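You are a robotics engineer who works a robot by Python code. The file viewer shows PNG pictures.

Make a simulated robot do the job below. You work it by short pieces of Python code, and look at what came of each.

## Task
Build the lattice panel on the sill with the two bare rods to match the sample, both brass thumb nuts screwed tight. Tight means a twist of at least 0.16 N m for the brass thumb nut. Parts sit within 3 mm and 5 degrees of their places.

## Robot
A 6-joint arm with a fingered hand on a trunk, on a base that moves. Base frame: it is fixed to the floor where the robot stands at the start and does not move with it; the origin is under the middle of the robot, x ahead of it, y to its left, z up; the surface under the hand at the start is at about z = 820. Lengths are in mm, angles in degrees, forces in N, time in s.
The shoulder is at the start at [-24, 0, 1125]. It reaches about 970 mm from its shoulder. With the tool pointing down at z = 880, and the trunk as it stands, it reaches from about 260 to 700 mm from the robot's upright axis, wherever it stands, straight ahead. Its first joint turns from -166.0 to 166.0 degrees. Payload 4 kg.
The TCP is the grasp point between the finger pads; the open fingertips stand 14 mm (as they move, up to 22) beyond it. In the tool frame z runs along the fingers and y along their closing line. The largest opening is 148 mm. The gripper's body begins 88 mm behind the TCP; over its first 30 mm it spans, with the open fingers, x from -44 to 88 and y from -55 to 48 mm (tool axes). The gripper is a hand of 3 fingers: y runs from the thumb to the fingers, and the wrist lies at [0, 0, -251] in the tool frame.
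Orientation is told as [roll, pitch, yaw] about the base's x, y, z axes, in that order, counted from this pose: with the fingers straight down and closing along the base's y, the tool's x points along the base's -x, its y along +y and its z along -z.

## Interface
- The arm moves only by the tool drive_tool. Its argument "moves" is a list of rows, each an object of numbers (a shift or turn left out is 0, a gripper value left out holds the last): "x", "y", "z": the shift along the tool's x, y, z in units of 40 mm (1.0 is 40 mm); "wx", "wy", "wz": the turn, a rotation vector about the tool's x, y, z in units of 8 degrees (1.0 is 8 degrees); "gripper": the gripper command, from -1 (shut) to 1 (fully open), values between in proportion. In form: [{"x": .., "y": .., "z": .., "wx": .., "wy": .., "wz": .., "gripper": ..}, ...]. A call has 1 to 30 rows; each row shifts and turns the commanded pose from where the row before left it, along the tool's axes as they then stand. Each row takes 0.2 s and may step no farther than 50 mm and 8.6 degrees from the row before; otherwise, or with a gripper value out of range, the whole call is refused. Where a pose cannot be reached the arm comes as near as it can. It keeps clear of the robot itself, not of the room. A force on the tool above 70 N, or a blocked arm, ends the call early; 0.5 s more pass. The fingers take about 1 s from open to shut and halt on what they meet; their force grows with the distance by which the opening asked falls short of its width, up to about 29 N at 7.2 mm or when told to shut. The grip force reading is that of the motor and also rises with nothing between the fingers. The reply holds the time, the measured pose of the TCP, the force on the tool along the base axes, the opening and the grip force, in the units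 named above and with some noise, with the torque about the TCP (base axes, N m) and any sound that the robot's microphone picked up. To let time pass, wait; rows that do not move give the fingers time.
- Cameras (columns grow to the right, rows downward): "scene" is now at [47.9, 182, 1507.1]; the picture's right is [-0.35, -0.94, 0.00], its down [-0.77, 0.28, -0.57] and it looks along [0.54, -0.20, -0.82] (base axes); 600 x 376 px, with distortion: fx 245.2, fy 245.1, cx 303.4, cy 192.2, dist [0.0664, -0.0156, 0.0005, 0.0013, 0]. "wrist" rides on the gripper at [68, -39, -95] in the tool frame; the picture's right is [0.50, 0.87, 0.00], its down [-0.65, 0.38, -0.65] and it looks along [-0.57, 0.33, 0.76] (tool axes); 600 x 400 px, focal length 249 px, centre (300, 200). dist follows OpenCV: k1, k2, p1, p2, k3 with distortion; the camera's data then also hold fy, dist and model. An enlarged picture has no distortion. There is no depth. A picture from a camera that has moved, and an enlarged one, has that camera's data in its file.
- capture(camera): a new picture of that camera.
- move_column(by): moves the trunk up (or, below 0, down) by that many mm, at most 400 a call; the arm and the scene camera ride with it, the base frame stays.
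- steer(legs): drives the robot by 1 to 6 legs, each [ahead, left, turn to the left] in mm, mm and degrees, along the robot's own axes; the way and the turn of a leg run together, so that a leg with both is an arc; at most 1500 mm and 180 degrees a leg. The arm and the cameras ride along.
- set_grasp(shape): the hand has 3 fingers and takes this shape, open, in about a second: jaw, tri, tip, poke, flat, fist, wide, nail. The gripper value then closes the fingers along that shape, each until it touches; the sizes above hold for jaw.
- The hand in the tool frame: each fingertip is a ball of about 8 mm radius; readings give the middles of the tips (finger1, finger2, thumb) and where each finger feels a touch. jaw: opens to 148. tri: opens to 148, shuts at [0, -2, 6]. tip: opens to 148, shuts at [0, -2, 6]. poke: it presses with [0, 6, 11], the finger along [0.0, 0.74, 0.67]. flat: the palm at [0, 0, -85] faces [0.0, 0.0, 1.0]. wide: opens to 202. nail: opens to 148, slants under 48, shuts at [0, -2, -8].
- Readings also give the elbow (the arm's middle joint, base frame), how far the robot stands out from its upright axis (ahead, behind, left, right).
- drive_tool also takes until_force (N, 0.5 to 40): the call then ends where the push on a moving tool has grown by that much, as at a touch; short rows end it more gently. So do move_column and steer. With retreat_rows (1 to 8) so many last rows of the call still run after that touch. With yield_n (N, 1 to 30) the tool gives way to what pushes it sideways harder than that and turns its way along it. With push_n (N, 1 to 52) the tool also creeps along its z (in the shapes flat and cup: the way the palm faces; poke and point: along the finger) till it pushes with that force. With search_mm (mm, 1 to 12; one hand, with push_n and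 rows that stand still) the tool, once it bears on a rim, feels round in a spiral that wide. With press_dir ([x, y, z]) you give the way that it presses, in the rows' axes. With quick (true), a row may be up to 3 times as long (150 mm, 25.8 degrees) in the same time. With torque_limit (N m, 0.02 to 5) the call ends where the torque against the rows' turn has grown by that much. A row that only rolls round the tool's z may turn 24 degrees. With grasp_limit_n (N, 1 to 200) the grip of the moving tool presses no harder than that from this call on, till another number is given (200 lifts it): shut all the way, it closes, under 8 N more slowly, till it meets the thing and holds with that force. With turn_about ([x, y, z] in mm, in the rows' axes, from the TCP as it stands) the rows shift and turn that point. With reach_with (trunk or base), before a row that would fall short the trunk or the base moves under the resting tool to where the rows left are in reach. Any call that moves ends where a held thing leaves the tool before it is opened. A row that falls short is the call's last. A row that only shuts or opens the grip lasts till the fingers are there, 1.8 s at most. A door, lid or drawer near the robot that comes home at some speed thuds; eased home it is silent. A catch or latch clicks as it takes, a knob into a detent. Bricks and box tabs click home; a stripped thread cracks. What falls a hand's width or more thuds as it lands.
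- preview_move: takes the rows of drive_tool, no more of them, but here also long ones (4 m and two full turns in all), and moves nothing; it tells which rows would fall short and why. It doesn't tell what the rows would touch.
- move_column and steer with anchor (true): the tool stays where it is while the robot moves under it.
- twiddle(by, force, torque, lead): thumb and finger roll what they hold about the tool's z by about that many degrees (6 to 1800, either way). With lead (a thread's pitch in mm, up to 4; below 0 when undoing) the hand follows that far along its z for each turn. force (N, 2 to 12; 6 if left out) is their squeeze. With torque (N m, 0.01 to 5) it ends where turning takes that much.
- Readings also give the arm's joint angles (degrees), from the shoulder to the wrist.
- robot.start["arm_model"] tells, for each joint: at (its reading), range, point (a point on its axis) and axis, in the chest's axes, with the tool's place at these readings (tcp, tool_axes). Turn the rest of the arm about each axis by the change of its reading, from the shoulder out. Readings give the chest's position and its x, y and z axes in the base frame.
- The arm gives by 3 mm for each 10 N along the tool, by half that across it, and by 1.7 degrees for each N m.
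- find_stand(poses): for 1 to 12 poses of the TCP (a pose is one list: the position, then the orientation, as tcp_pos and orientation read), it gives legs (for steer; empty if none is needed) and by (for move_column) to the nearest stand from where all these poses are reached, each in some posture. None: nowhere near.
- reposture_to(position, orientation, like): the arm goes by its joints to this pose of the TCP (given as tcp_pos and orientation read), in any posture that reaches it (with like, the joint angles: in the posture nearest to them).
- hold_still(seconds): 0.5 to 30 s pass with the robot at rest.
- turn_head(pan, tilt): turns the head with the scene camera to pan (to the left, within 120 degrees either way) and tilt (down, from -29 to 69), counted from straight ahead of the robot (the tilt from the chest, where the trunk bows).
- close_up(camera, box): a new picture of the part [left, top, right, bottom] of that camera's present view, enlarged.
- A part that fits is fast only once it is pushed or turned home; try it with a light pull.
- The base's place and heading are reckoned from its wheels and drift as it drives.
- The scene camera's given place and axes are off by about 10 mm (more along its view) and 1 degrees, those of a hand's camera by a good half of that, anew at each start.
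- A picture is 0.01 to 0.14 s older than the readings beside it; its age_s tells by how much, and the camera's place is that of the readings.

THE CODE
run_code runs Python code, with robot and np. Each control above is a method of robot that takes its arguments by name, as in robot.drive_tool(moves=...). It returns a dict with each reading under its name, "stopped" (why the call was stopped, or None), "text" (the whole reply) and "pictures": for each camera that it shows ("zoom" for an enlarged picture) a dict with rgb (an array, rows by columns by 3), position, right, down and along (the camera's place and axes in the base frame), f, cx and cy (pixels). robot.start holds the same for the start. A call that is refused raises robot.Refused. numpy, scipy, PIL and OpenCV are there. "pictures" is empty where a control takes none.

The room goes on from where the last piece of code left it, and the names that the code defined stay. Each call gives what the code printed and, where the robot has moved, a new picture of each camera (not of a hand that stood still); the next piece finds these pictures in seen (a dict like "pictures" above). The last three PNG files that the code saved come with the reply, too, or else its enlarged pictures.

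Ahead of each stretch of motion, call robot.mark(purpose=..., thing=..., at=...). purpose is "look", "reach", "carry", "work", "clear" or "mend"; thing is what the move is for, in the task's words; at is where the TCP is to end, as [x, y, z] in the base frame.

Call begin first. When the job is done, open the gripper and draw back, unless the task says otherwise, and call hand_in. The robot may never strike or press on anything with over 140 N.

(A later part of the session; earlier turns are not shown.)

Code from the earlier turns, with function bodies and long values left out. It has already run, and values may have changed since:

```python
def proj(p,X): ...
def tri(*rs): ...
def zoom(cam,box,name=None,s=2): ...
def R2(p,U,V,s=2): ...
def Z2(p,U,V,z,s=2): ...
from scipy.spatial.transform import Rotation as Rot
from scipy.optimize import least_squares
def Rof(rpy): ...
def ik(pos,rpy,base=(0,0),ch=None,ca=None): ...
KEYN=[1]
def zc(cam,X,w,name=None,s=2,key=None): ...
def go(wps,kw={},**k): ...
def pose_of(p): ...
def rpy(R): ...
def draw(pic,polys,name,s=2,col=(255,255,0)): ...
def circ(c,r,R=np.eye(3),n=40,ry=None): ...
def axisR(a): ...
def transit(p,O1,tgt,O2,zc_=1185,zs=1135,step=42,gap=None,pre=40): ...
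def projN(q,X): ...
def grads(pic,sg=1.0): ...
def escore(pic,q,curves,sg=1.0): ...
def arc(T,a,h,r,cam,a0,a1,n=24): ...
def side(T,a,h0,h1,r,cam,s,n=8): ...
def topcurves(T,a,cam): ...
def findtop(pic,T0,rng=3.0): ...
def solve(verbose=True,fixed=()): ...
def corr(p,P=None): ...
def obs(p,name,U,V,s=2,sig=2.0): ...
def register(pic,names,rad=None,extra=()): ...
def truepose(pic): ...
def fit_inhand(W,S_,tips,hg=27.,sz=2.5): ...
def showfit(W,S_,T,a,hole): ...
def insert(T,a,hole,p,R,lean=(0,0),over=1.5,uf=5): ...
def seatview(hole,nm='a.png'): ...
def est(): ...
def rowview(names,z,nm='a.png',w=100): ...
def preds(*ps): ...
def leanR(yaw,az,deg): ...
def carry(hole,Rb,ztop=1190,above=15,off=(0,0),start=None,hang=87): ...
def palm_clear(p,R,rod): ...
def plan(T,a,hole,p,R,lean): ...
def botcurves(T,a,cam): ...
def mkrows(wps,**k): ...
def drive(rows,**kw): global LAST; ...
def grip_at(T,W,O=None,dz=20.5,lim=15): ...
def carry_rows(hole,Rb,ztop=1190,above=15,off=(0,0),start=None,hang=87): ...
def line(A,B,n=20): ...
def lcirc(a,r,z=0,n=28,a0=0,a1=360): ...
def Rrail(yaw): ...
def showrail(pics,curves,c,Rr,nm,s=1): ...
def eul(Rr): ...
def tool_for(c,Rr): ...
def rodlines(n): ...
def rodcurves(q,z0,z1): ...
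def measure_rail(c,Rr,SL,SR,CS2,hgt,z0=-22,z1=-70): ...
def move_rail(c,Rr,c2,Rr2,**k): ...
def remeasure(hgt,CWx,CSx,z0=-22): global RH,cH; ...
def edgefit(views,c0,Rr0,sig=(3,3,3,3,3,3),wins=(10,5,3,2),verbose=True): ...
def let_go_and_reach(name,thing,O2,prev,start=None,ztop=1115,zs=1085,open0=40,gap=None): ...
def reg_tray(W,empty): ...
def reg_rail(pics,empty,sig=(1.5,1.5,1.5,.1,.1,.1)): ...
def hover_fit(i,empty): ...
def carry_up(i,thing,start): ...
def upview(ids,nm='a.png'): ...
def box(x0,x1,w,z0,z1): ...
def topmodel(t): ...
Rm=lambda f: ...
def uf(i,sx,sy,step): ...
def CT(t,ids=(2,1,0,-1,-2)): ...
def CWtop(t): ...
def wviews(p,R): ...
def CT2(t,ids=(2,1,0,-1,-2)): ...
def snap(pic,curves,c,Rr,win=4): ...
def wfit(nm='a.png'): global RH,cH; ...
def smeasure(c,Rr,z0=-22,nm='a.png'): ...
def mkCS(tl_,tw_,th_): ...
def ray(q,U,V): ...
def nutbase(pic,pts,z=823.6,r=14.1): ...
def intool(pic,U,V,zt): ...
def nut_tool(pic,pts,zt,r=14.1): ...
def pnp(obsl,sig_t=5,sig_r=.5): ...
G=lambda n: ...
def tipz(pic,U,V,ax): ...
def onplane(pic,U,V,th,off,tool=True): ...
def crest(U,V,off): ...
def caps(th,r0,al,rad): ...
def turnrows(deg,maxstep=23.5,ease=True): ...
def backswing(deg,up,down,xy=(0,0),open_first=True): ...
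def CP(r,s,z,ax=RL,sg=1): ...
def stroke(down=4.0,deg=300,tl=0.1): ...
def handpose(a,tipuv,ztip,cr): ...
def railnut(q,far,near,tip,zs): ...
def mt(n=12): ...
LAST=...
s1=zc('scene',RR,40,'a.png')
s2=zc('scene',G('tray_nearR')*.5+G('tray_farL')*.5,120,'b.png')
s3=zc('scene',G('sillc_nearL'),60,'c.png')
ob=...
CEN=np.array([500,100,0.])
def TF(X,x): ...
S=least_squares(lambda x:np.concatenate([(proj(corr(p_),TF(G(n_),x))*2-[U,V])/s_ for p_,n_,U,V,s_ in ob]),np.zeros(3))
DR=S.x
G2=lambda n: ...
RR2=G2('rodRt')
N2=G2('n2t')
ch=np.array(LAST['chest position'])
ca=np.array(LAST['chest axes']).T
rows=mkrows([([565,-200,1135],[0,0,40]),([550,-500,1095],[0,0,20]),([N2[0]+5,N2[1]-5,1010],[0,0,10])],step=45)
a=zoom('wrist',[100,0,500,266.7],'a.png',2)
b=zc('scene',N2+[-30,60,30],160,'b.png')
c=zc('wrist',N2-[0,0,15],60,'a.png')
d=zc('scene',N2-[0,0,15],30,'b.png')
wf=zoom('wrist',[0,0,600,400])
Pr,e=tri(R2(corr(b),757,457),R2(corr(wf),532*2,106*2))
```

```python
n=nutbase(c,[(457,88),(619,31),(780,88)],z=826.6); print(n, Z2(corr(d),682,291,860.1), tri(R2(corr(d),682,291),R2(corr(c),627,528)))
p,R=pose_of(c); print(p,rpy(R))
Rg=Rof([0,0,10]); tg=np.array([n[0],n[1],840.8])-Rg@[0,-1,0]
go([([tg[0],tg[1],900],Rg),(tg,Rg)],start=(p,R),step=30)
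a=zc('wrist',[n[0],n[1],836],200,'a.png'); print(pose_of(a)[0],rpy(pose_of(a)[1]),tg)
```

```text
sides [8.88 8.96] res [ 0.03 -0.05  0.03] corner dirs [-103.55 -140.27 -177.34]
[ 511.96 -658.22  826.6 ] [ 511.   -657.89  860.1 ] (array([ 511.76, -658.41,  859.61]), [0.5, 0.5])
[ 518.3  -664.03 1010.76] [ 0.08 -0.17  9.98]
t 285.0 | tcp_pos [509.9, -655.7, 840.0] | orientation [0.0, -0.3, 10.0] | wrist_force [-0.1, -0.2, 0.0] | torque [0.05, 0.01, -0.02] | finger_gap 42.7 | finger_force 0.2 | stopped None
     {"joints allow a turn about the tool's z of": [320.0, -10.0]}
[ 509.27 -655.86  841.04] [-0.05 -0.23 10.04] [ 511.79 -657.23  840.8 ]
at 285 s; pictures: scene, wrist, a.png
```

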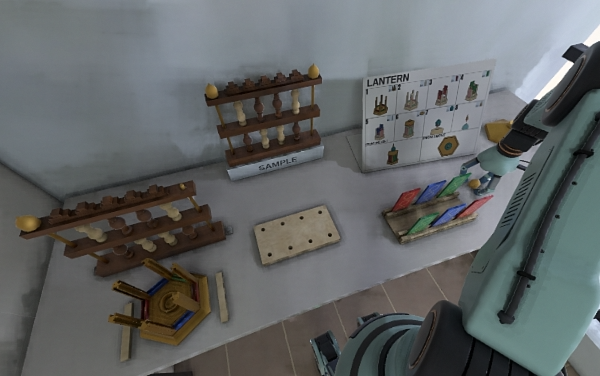

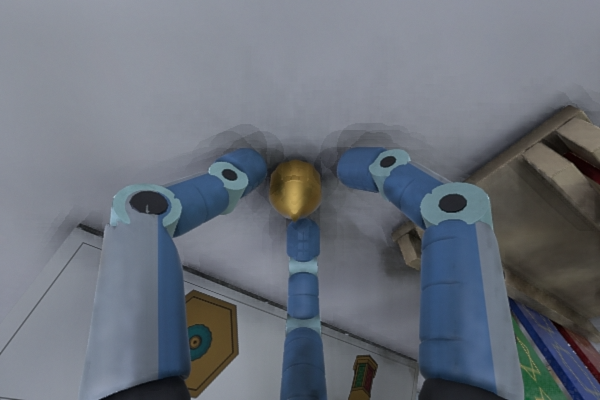

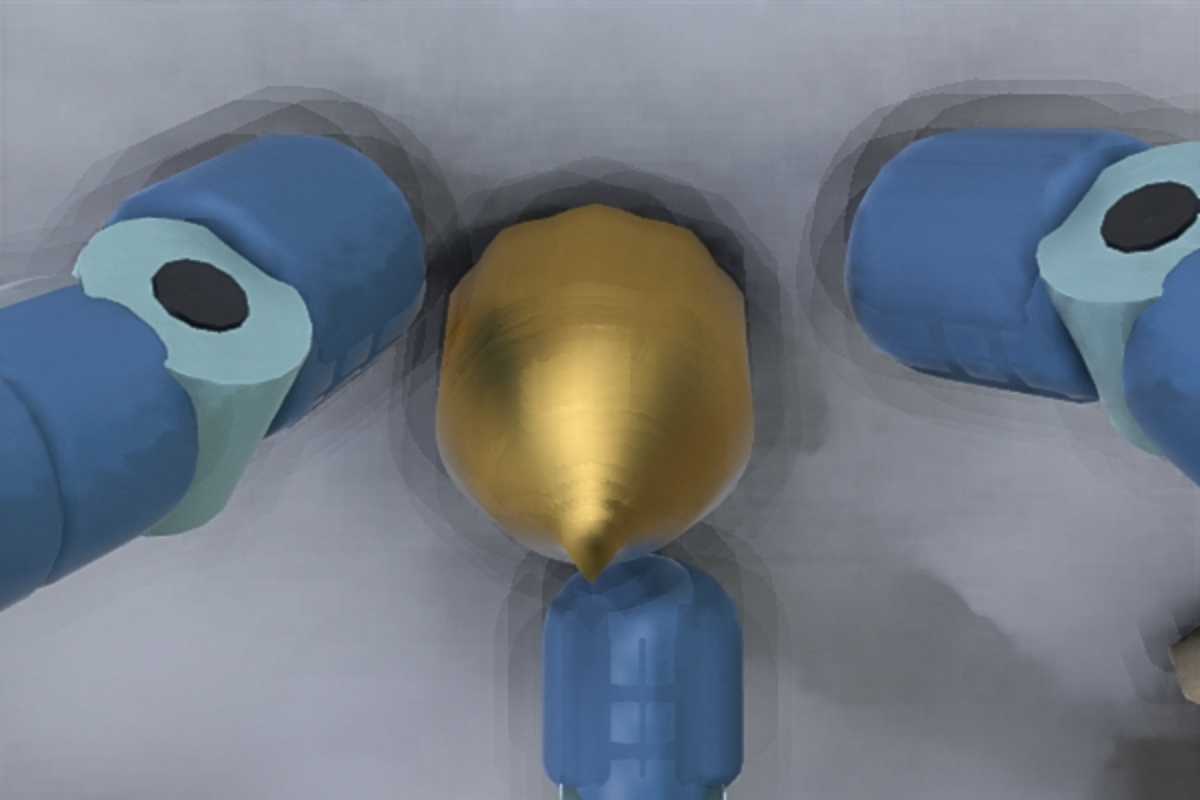

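```python
nt,sd=nut_tool(a,[(451,294),(501,229),(595,204),(688,228),(743,295)],14.0); print(nt,sd,intool(a,591,583,14-32.9))
dx=(nt[:2]-[0.3,-0.8])*0.85
drive([dict(x=float(dx[0]/40),y=float(dx[1]/40),z=-0.3/40),{'gripper':-1}],grasp_limit_n=14)
print(LAST['fingertips'])
a2=zc('wrist',[n[0],n[1],836],200,'a.png'); print(pose_of(a2)[0],rpy(pose_of(a2)[1]))
```

```text
[-1.45 -3.68 14.  ] [8.68 8.85 8.66 9.02] [ -1.48  -3.66 -18.9 ]
t 286.5 | tcp_pos [511.2, -657.5, 840.1] | orientation [0.0, -0.3, 10.0] | wrist_force [-0.1, 0.1, 0.0] | torque [0.01, -0.03, 0.02] | finger_gap 23.4 | finger_force 9.6 | stopped None
     {'touch': [[10.9, 7.0, 5.5], [-13.5, 6.8, 6.1], [-0.7, -14.0, 5.7]], "joints allow a turn about the tool's z of": [320.0, -10.0]}
[[15.7, 8.0, 6.3], [-18.0, 9.7, 6.0], [0.5, -19.3, 5.7]]
[ 510.96 -658.38  840.96] [-0.12 -0.21 10.03]
at 286 s; pictures: scene, wrist, a.png
```

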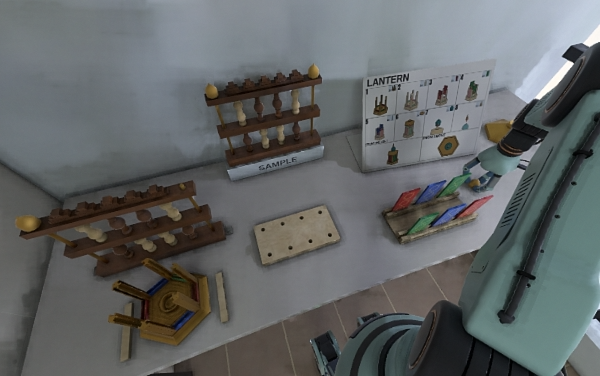

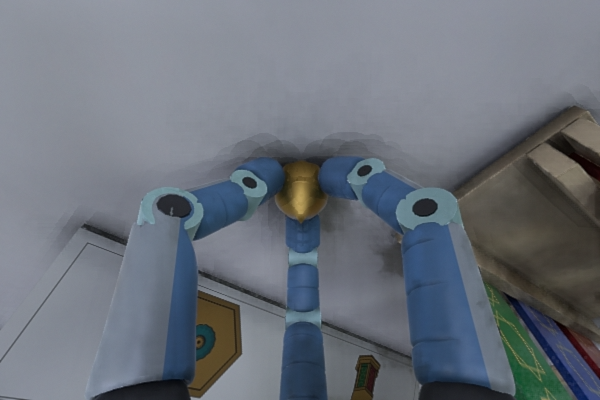

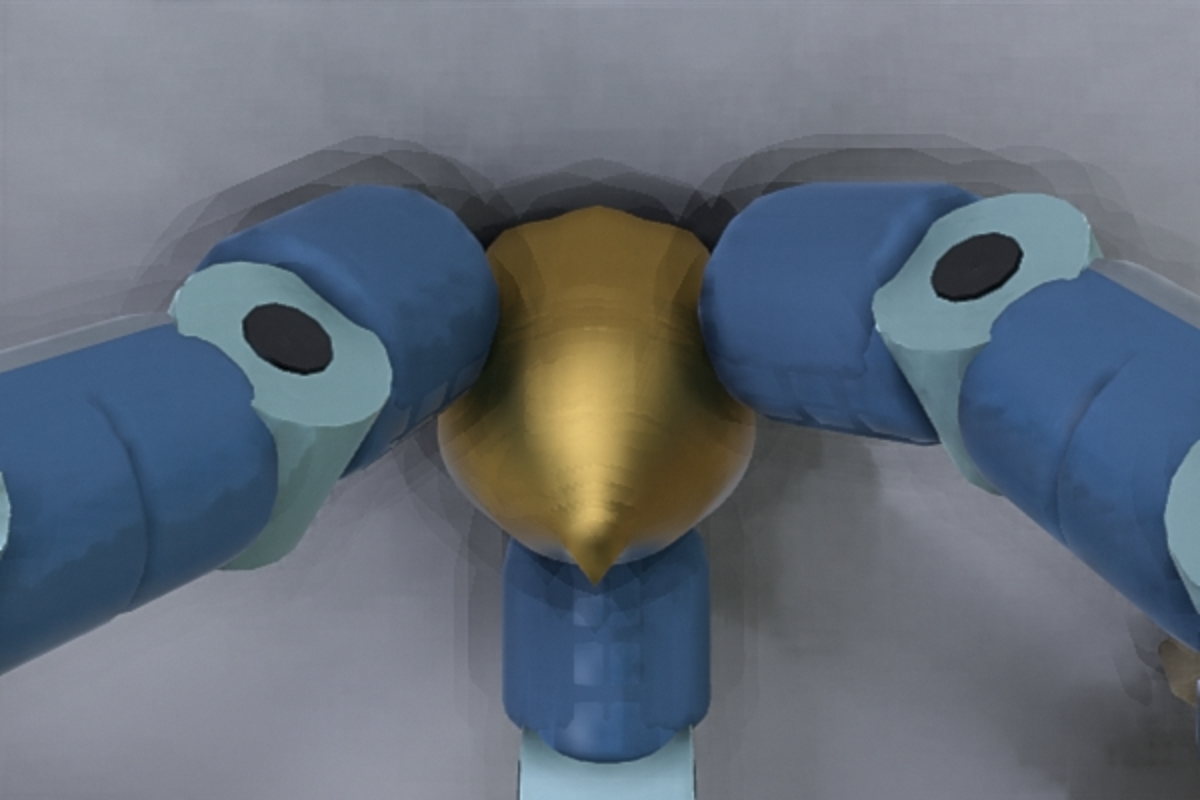

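```python
robot.mark(purpose='carry',thing='brass thumb nut (second) onto the right rod',at=[529.3,178.9,1086])
rows=mkrows([([513,-660,900],[0,0,10]),([522,-655,1030],[0,0,12]),([560,-420,1115],[0,0,32]),([565,-80,1135],[0,0,76]),([RR2[0],RR2[1],1130],[0,0,105])],step=44)
print(len(rows),robot.preview_move(moves=rows[:30])['text'])
drive(rows); print(LAST['joint angles'],LAST['fingertips'])
a=zc('wrist',RR2+[0,0,25],180,'a.png'); b=zc('scene',RR2+[0,0,25],70,'b.png'); print(pose_of(a)[0],rpy(pose_of(a)[1]))
```

```text
26 every row is in reach
fingertips at the last pose, as now bent (base frame): [[528.0, 161.0, 1123.0], [519.0, 193.0, 1123.0], [551.0, 183.0, 1123.0]]
t 292.2 | tcp_pos [531.8, 177.8, 1129.7] | orientation [0.0, -0.1, 104.7] | wrist_force [-0.2, -0.1, -1.7] | torque [0.03, 0.03, 0.03] | finger_gap 22.5 | finger_force 13.3 | stopped None
     {'touch': [[9.2, 7.0, 4.8], [-15.3, 6.2, 6.5], [-2.2, -15.2, 6.3]], "joints allow a turn about the tool's z of": [320.0, -20.0]}
[-37.9, 24.0, 0.0, 74.6, -4.7, 75.5, -149.5] [[13.6, 9.1, 4.9], [-18.0, 9.7, 6.0], [0.5, -19.3, 5.7]]
[ 532.18  178.82 1129.57] [  0.09  -0.09 104.81]
at 292 s; pictures: scene, wrist, a.png, b.png
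```

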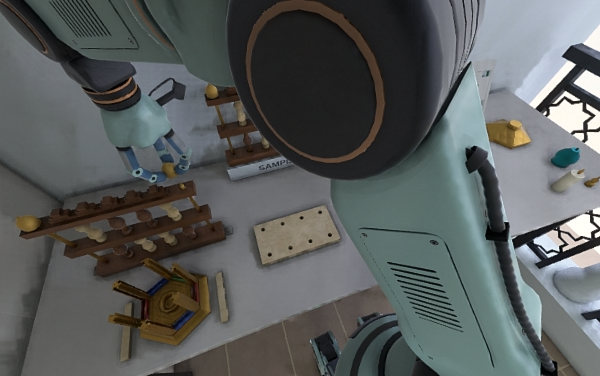

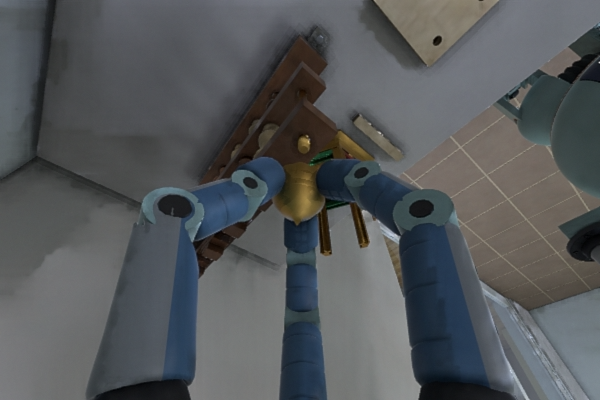

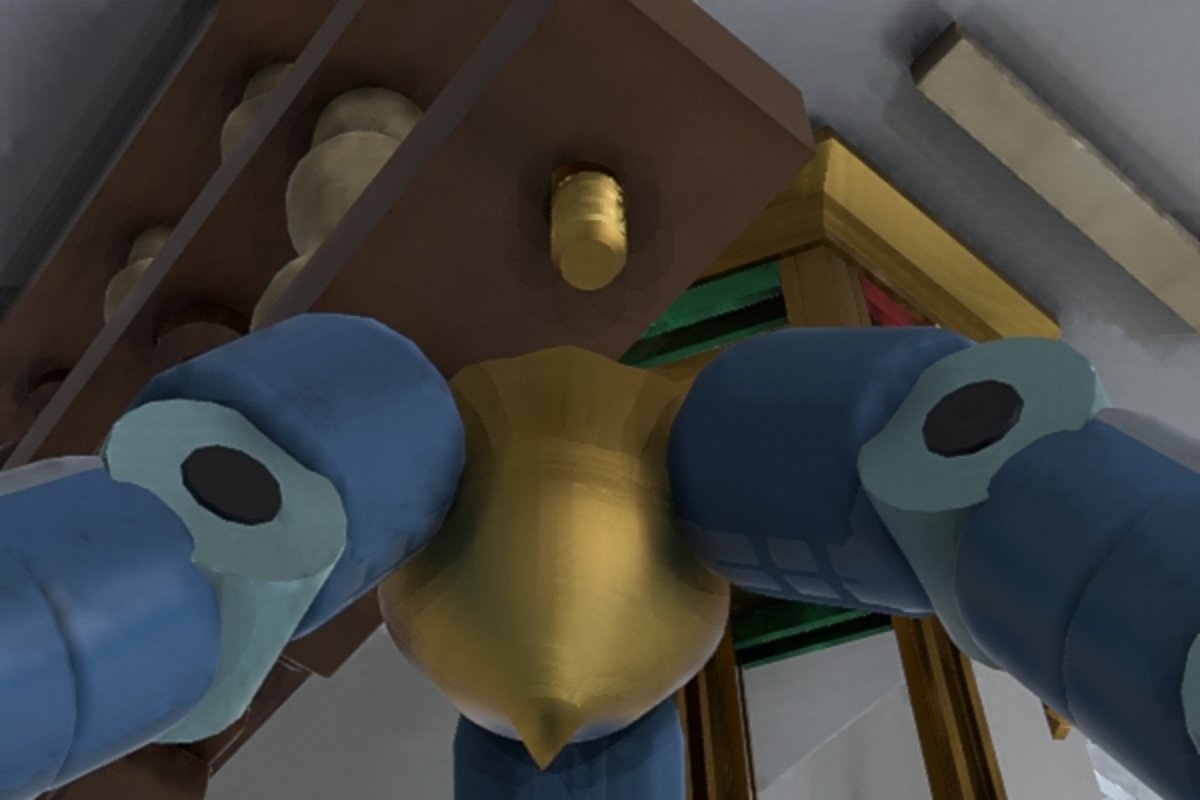

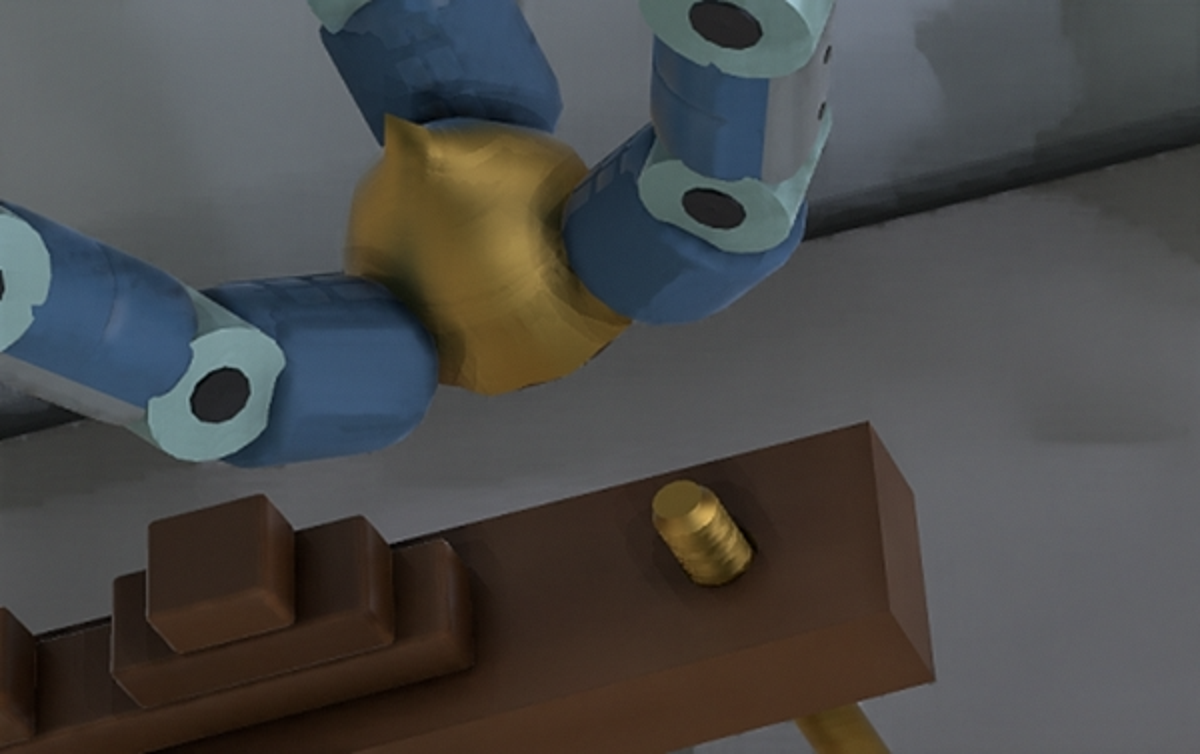

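```python
qa,qb=corr(a),corr(b); p,R=pose_of(a)
Tr,e=tri(R2(qa,589,264),R2(qb,677,499)); print('rod',Tr,e,'wrist only',Z2(qa,589,264,1076),'scene only',Z2(qb,677,499,1076))
T,e=tri(R2(qa,543,770),R2(qb,387,113)); print('tip',T,e,'tool',R.T@(T-p))
def fitnut(obsl,x0):
    # x: centre of the corner ring, tilt x,y, phase ; obs: (q,kind,U,V)
    def model(x):
        Rn=Rot.from_rotvec(np.radians([x[3],x[4],0])).as_matrix(); an=np.radians(x[5]+36*np.arange(10))
        return x[:3]+(np.c_[14.1*np.cos(an),14.1*np.sin(an),0*an])@Rn.T, x[:3]+Rn@[0,0,33.0],Rn
    def f(x):
        C,T_,_=model(x); r=[]
        for q,k,U,V in obsl:
            if k=='t': r+=list(proj(q,T_)*2-[U,V])
            else:
                D=np.array([proj(q,c_)*2-[U,V] for c_ in C]); r+=list(D[np.argmin((D**2).sum(1))])
        return np.array(r)
    best=min((least_squares(f,np.r_[x0,0,0,ph_]) for ph_ in (0,12,24)),key=lambda S:S.cost); print('fit',best.x,'res',best.fun.round(1))
    return best.x[:3],model(best.x)[2][:,2]
cN,aN=fitnut([(qa,'t',543,770),(qb,'t',387,113),(qa,'c',465,364),(qa,'c',568,346),(qa,'c',672,377),(qb,'c',491,393),(qb,'c',560,376)],p+R@[0,0,14])
print('centre',cN,'tool',R.T@(cN-p),'axis',aN,'tilt deg',np.degrees(np.arccos(aN[2])))
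print('wrist only',nut_tool(a,[(465,364),(568,346),(672,377)],14.0),intool(a,543,770,-19))
print('at pick',nut_tool(a2,[(503,228),(599,206),(692,232)],14.0),intool(a2,595,586,-19))
```

```text
rod [ 529.85  179.35 1075.79] [0.2, 0.2] wrist only [ 529.91  179.43 1076.  ] scene only [ 529.62  179.09 1076.  ]
tip [ 532.22  182.59 1146.92] [0.3, 0.3] tool [ -3.66  -0.97 -17.35]
fit [ 532.31  181.54 1113.69   -2.16   -0.33   21.81] res [ 1.9 -3.8 -3.8  1.6  1.9  0.5  2.1 -0.9 -4.4  3.4 -2.9 -0.8  4.4 -3.2]
centre [ 532.31  181.54 1113.69] tool [-2.57 -0.85 15.88] axis [-0.01  0.04  1.  ] tilt deg 2.1865876555968
wrist only (array([-1.58, -1.2 , 14.  ]), array([8.5 , 8.96])) [ -2.51  -1.82 -19.  ]
at pick (array([-0.43, -0.92, 14.  ]), array([8.91, 8.8 ])) [ -0.55  -0.81 -19.  ]
at 292 s; pictures: none, as the robot has not moved
```

```python
RR2=np.array([529.8,179.3,1076.]); hole=cN-3*aN
dlt=RR2+[0,0,5]-hole; print(dlt)
go([(p+dlt,R)],start=(p,R),step=14)
a=zc('wrist',RR2+[0,0,10],180,'a.png'); b=zc('scene',RR2+[0,0,10],50,'b.png'); print(pose_of(a)[0],rpy(pose_of(a)[1]))
```

```text
[ -2.53  -2.12 -29.69]
t 293.6 | tcp_pos [529.5, 175.7, 1097.8] | orientation [0.0, -0.1, 104.7] | wrist_force [-0.1, 0.2, -0.3] | torque [0.0, -0.02, -0.01] | finger_gap 22.5 | finger_force 14.4 | stopped None
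     {'touch': [[9.9, 7.0, 4.7], [-13.9, 5.4, 5.9], [-0.9, -14.6, 6.1]], "joints allow a turn about the tool's z of": [320.0, -20.0]}
[ 530.59  176.75 1099.22] [ -0.    -0.1  104.74]
at 294 s; pictures: scene, wrist, a.png, b.png
```

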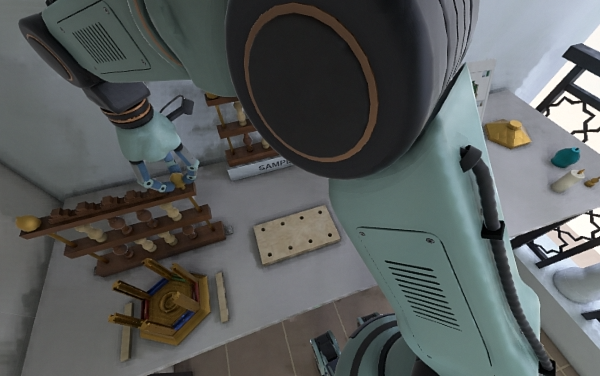

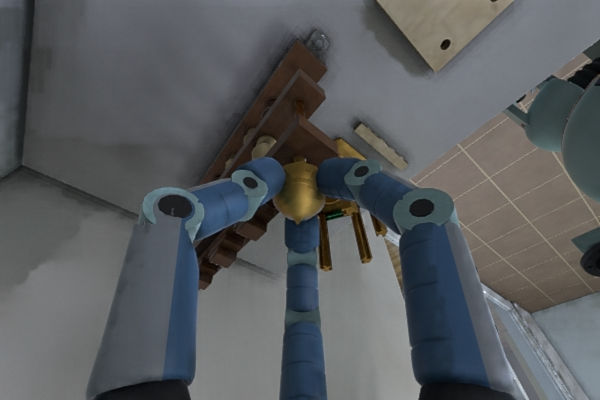

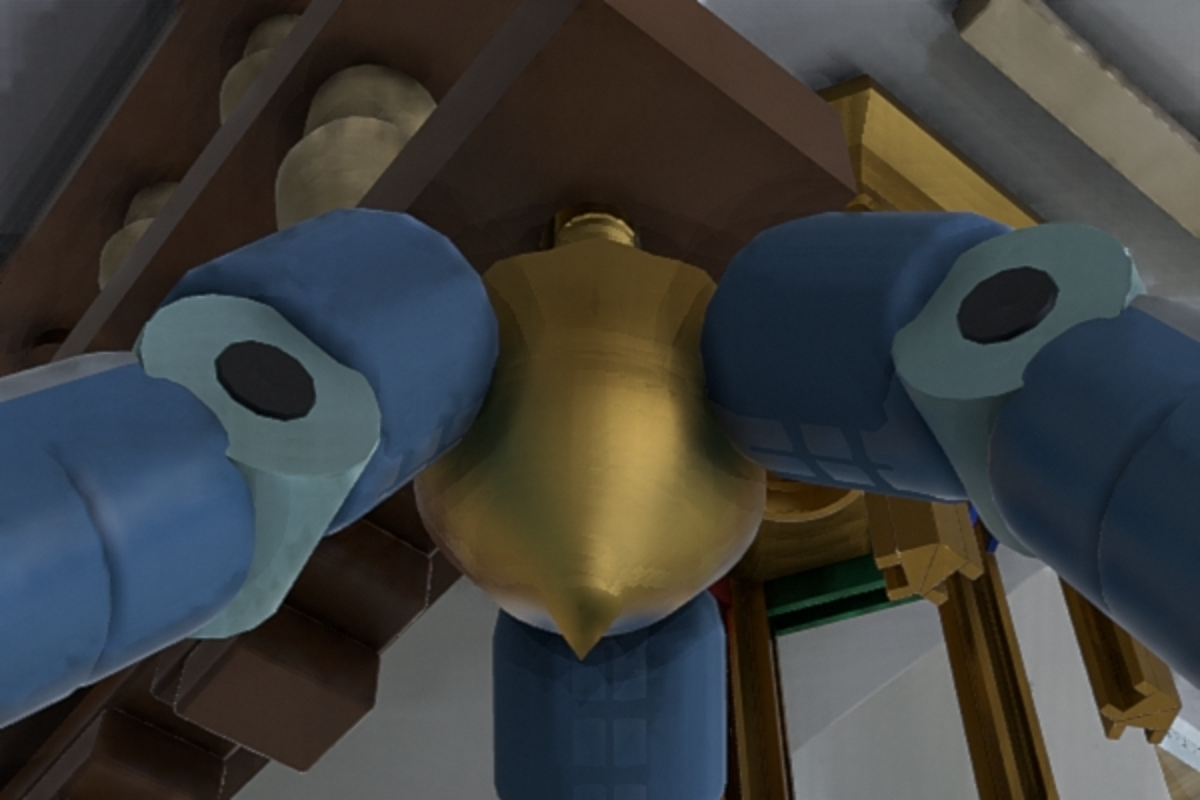

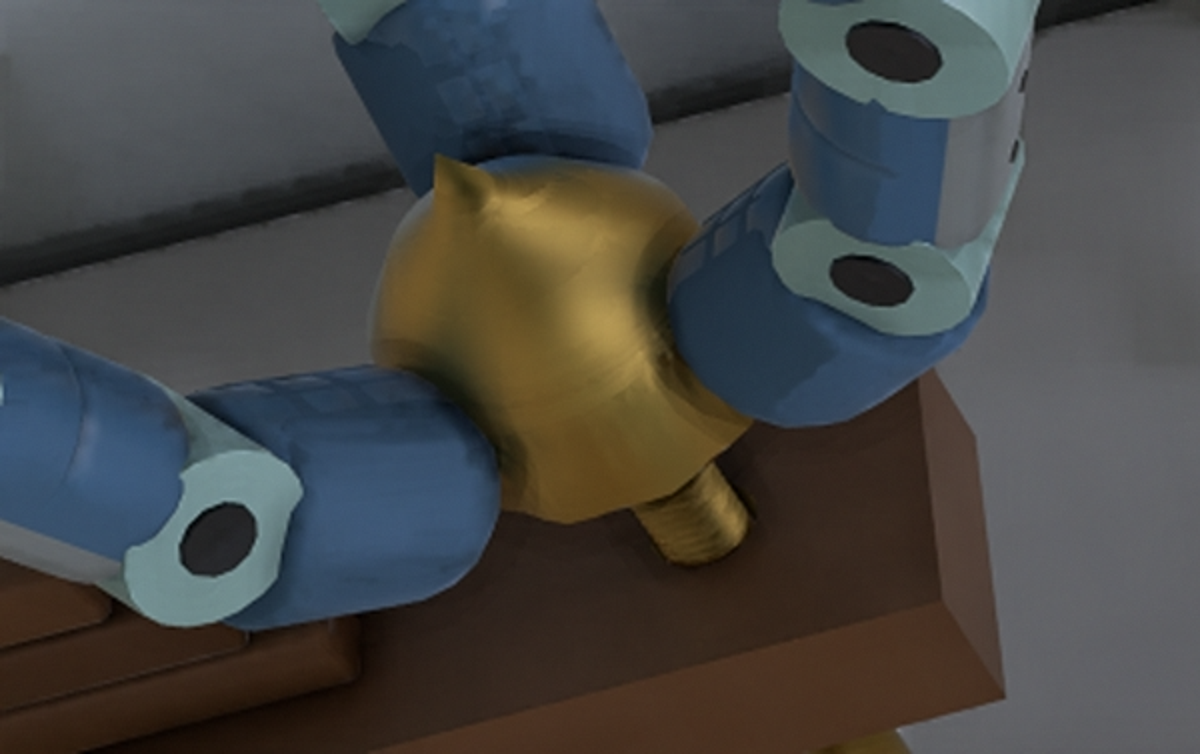

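```python
qa,qb=corr(a),corr(b); p,R=pose_of(a)
cN,aN=fitnut([(qa,'t',582,661),(qb,'t',436,154),(qa,'c',502,258),(qa,'c',602,238),(qa,'c',706,269),(qb,'c',569,523),(qb,'c',672,494),(qb,'c',752,424)],p+R@[-2,-1,15])
print(cN,aN,'hole',cN-3*aN,'rod',RR2)
draw(a,[circ(RR2-[0,0,12.5],4),circ(cN,14.1)],'a.png'); draw(b,[circ(RR2-[0,0,12.5],4),circ(cN,14.1),[RR2-[0,0,12.5],RR2+[0,0,40]]],'b.png');
```

```text
fit [ 530.31  178.98 1083.15   -2.04    0.49   24.25] res [ 1.4 -5.1 -2.2  3.   1.   2.4  2.8 -0.3 -2.   1.2  1.6 -2.3 -0.1 -2.9
 -2.9 -0.3]
[ 530.31  178.98 1083.15] [0.01 0.04 1.  ] hole [ 530.28  178.87 1080.15] rod [ 529.8  179.3 1076. ]
at 294 s; pictures: a.png, b.png
```

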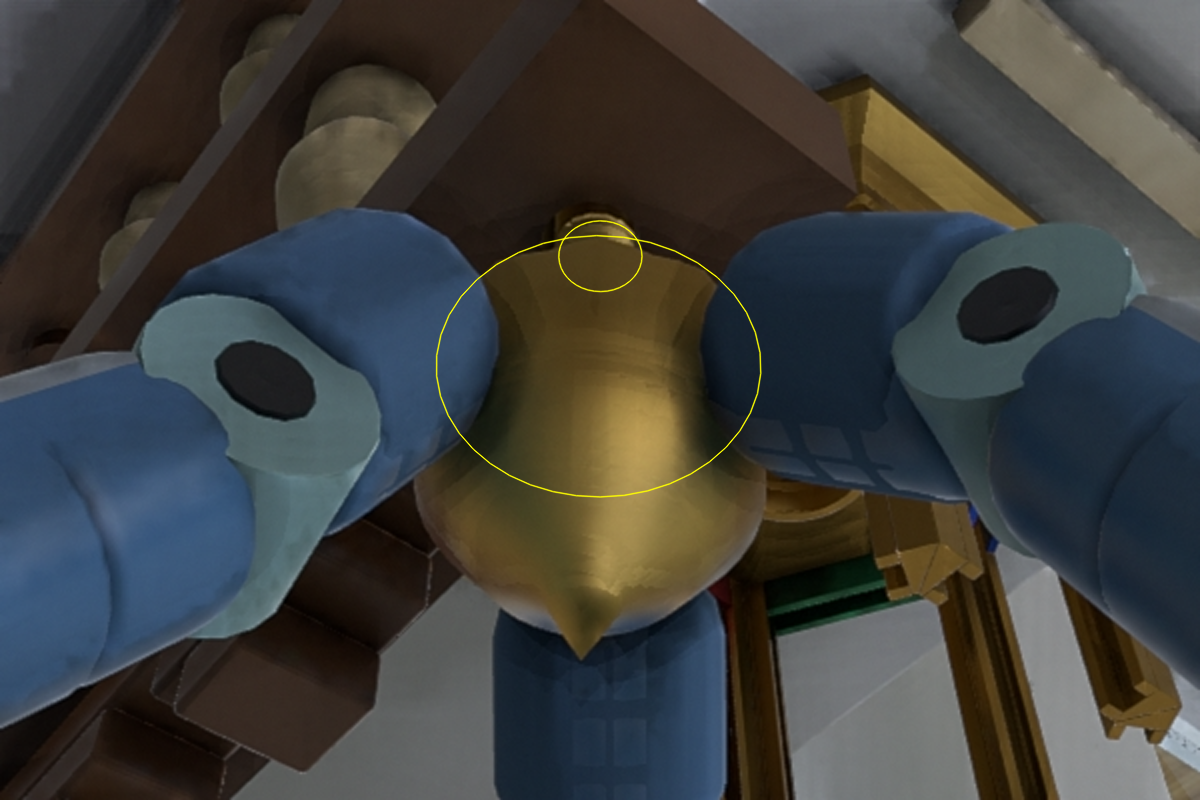

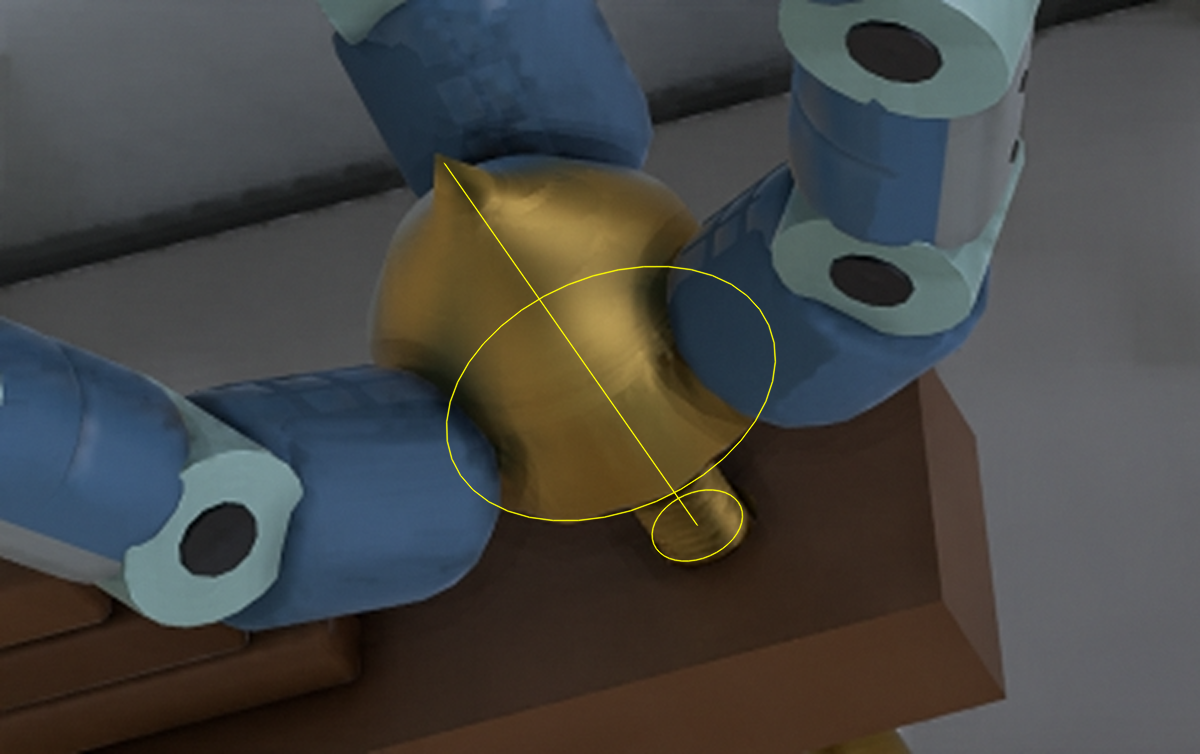

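```python
drive([dict(z=2/40)]+[dict(z=1.5/40) for _ in range(9)],until_force=3)
a=zc('wrist',RR2+[0,0,10],180,'a.png'); b=zc('scene',RR2+[0,0,10],50,'b.png'); print(pose_of(a)[0],rpy(pose_of(a)[1]),LAST['fingertips'])
```

```text
t 296.2 | tcp_pos [529.8, 176.5, 1087.0] | orientation [-0.1, -0.2, 104.7] | wrist_force [-0.2, 0.6, 0.2] | torque [0.04, -0.02, -0.02] | finger_gap 22.3 | finger_force 14.2 | stopped stopped in row 10: the force on the tool changed by as much as was asked; the commanded pose now lies on the row's line, as far along as the tool got
     {'touch': [[10.2, 7.2, 6.2], [-14.3, 7.4, 5.8], [-0.2, -14.1, 5.5]], "joints allow a turn about the tool's z of": [320.0, -20.0], 'stopped in row 10': "the force on the tool changed by as much as was asked; the commanded pose now lies on the row's line, as far along as the tool got"}
[ 529.35  175.57 1087.3 ] [  0.02  -0.07 104.76] [[14.1, 9.4, 6.2], [-18.0, 9.7, 6.0], [0.5, -19.3, 5.7]]
at 296 s; pictures: scene, wrist, a.png, b.png
```

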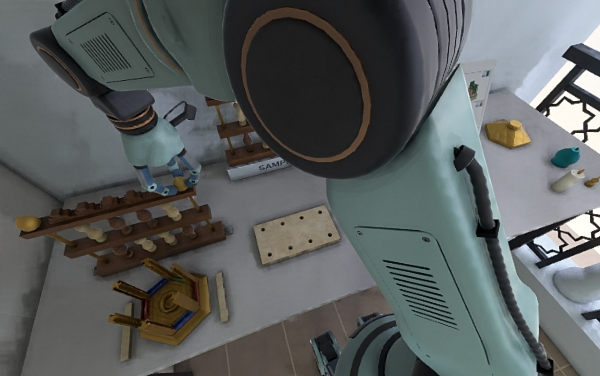

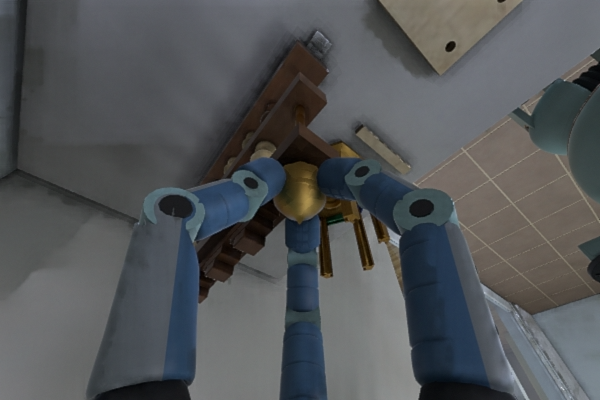

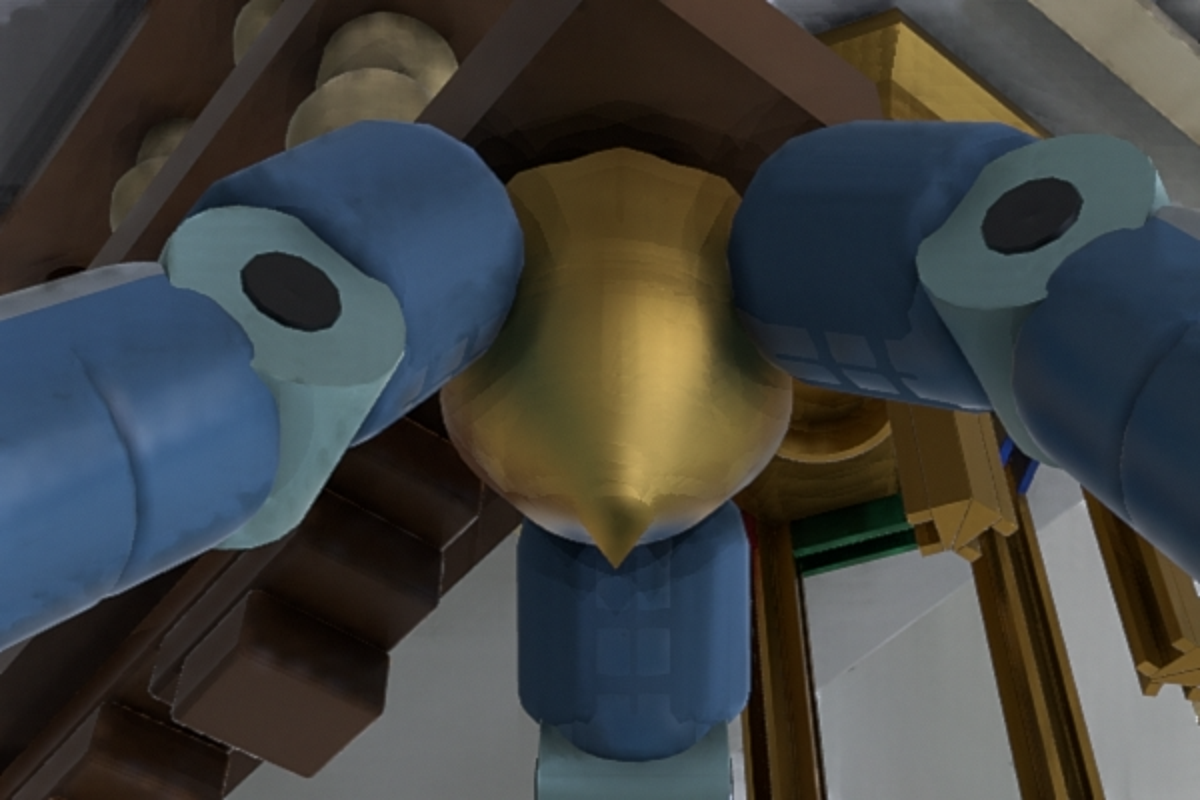

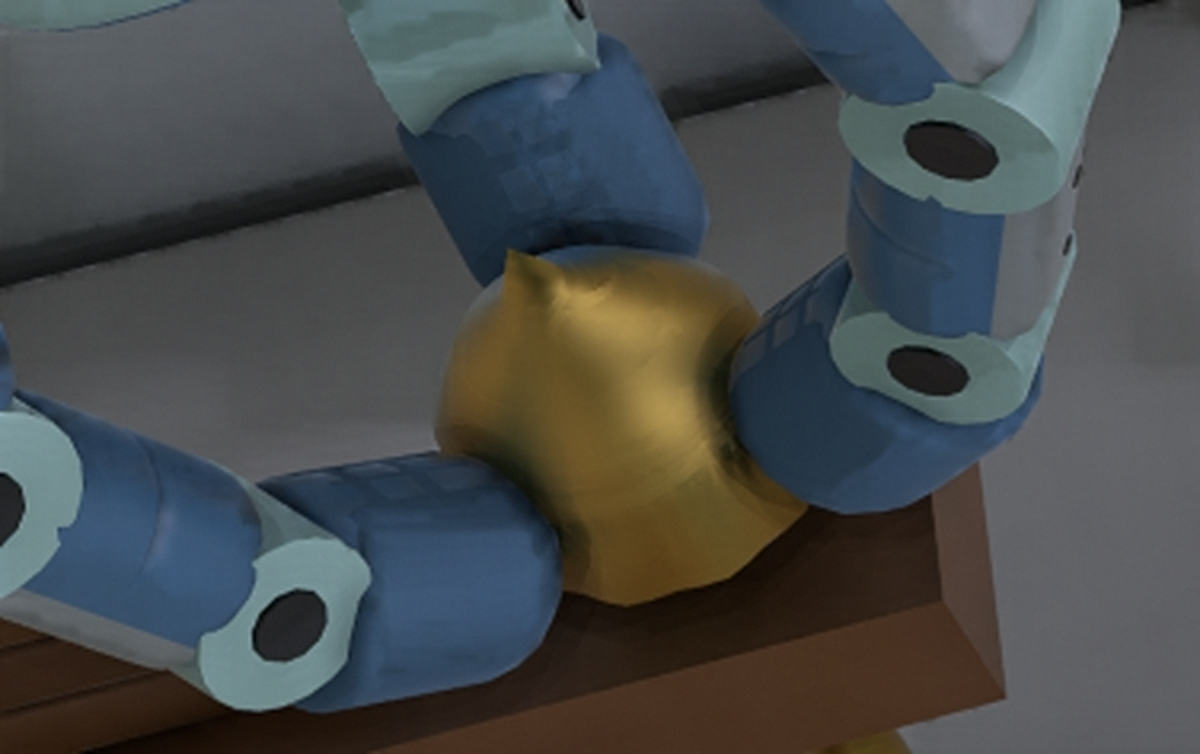

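```python
qa,qb=corr(a),corr(b); p,R=pose_of(a)
cN,aN=fitnut([(qa,'t',616,570),(qb,'t',510,249),(qa,'c',520,173),(qa,'c',620,147),(qa,'c',722,176),(qb,'c',626,606),(qb,'c',728,579),(qb,'c',807,508)],p+R@[-2,-1,15])
print(cN,aN,R.T@(cN-p),'tip',tipz(b,510,249,RR2))
for zt in (14,15,16): print(nut_tool(a,[(520,173),(620,147),(722,176)],zt)[0],intool(a,616,570,zt-33))
for z in (1070.5,1071.5,1072.5): print(z,np.linalg.norm(np.array([Z2(qb,U,V,z) for U,V in ((626,606),(728,579),(807,508))])[:,:2]-RR2[:2],axis=1))
```

```text
fit [ 529.76  178.38 1071.69   -0.19   -1.42   22.06] res [-2.3 -0.7  3.2  3.3 -1.7 -1.5  1.7  2.4 -2.6  6.5  2.8 -4.6  1.6 -2.3
  0.5  3.7]
[ 529.76  178.38 1071.69] [-0.02  0.    1.  ] [-2.59 -1.12 15.61] tip [ 529.93  179.05 1104.09]
[-1.29 -0.92 14.  ] [ -1.43  -1.   -19.  ]
[-1.82 -0.62 15.  ] [ -2.35  -0.48 -18.  ]
[-2.35 -0.32 16.  ] [ -3.27   0.04 -17.  ]
1070.5 [13.84 13.84 13.87]
1071.5 [14.55 14.76 14.61]
1072.5 [15.29 15.68 15.37]
at 296 s; pictures: none, as the robot has not moved
```

```python
robot.mark(purpose='work',thing='brass thumb nut (second): screw tight',at=[529.8,179,1082])
drive([dict(x=-1.6/40,y=-0.3/40),dict(wz=0.5)]+turnrows(304),push_n=3,torque_limit=0.1,grasp_limit_n=9)
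print(LAST['fingertips'],LAST['joint angles'])
a=zc('wrist',RR2+[0,0,0],200,'a.png'); b=zc('scene',RR2+[0,0,10],50,'b.png'); print(pose_of(a)[0],rpy(pose_of(a)[1]))
```

```text
t 299.9 | tcp_pos [530.0, 178.0, 1084.8] | orientation [-0.1, -0.3, 156.8] | wrist_force [2.2, 0.0, 1.9] | torque [0.03, -0.06, 0.0] | finger_gap 22.6 | finger_force 8.9 | stopped None
     {'touch': [[10.5, 7.1, 6.7], [-12.6, 7.6, 6.1], [-1.0, -13.3, 5.9]], "joints allow a turn about the tool's z of": [10.0, -330.0]}
[[16.2, 8.9, 5.8], [-17.0, 10.4, 6.3], [0.5, -19.3, 5.7]] [-37.6, 25.2, 0.0, 79.9, -4.8, 68.9, 158.7]
[ 530.03  178.05 1084.98] [ -0.12  -0.06 156.85]
at 300 s; pictures: scene, wrist, a.png, b.png
```

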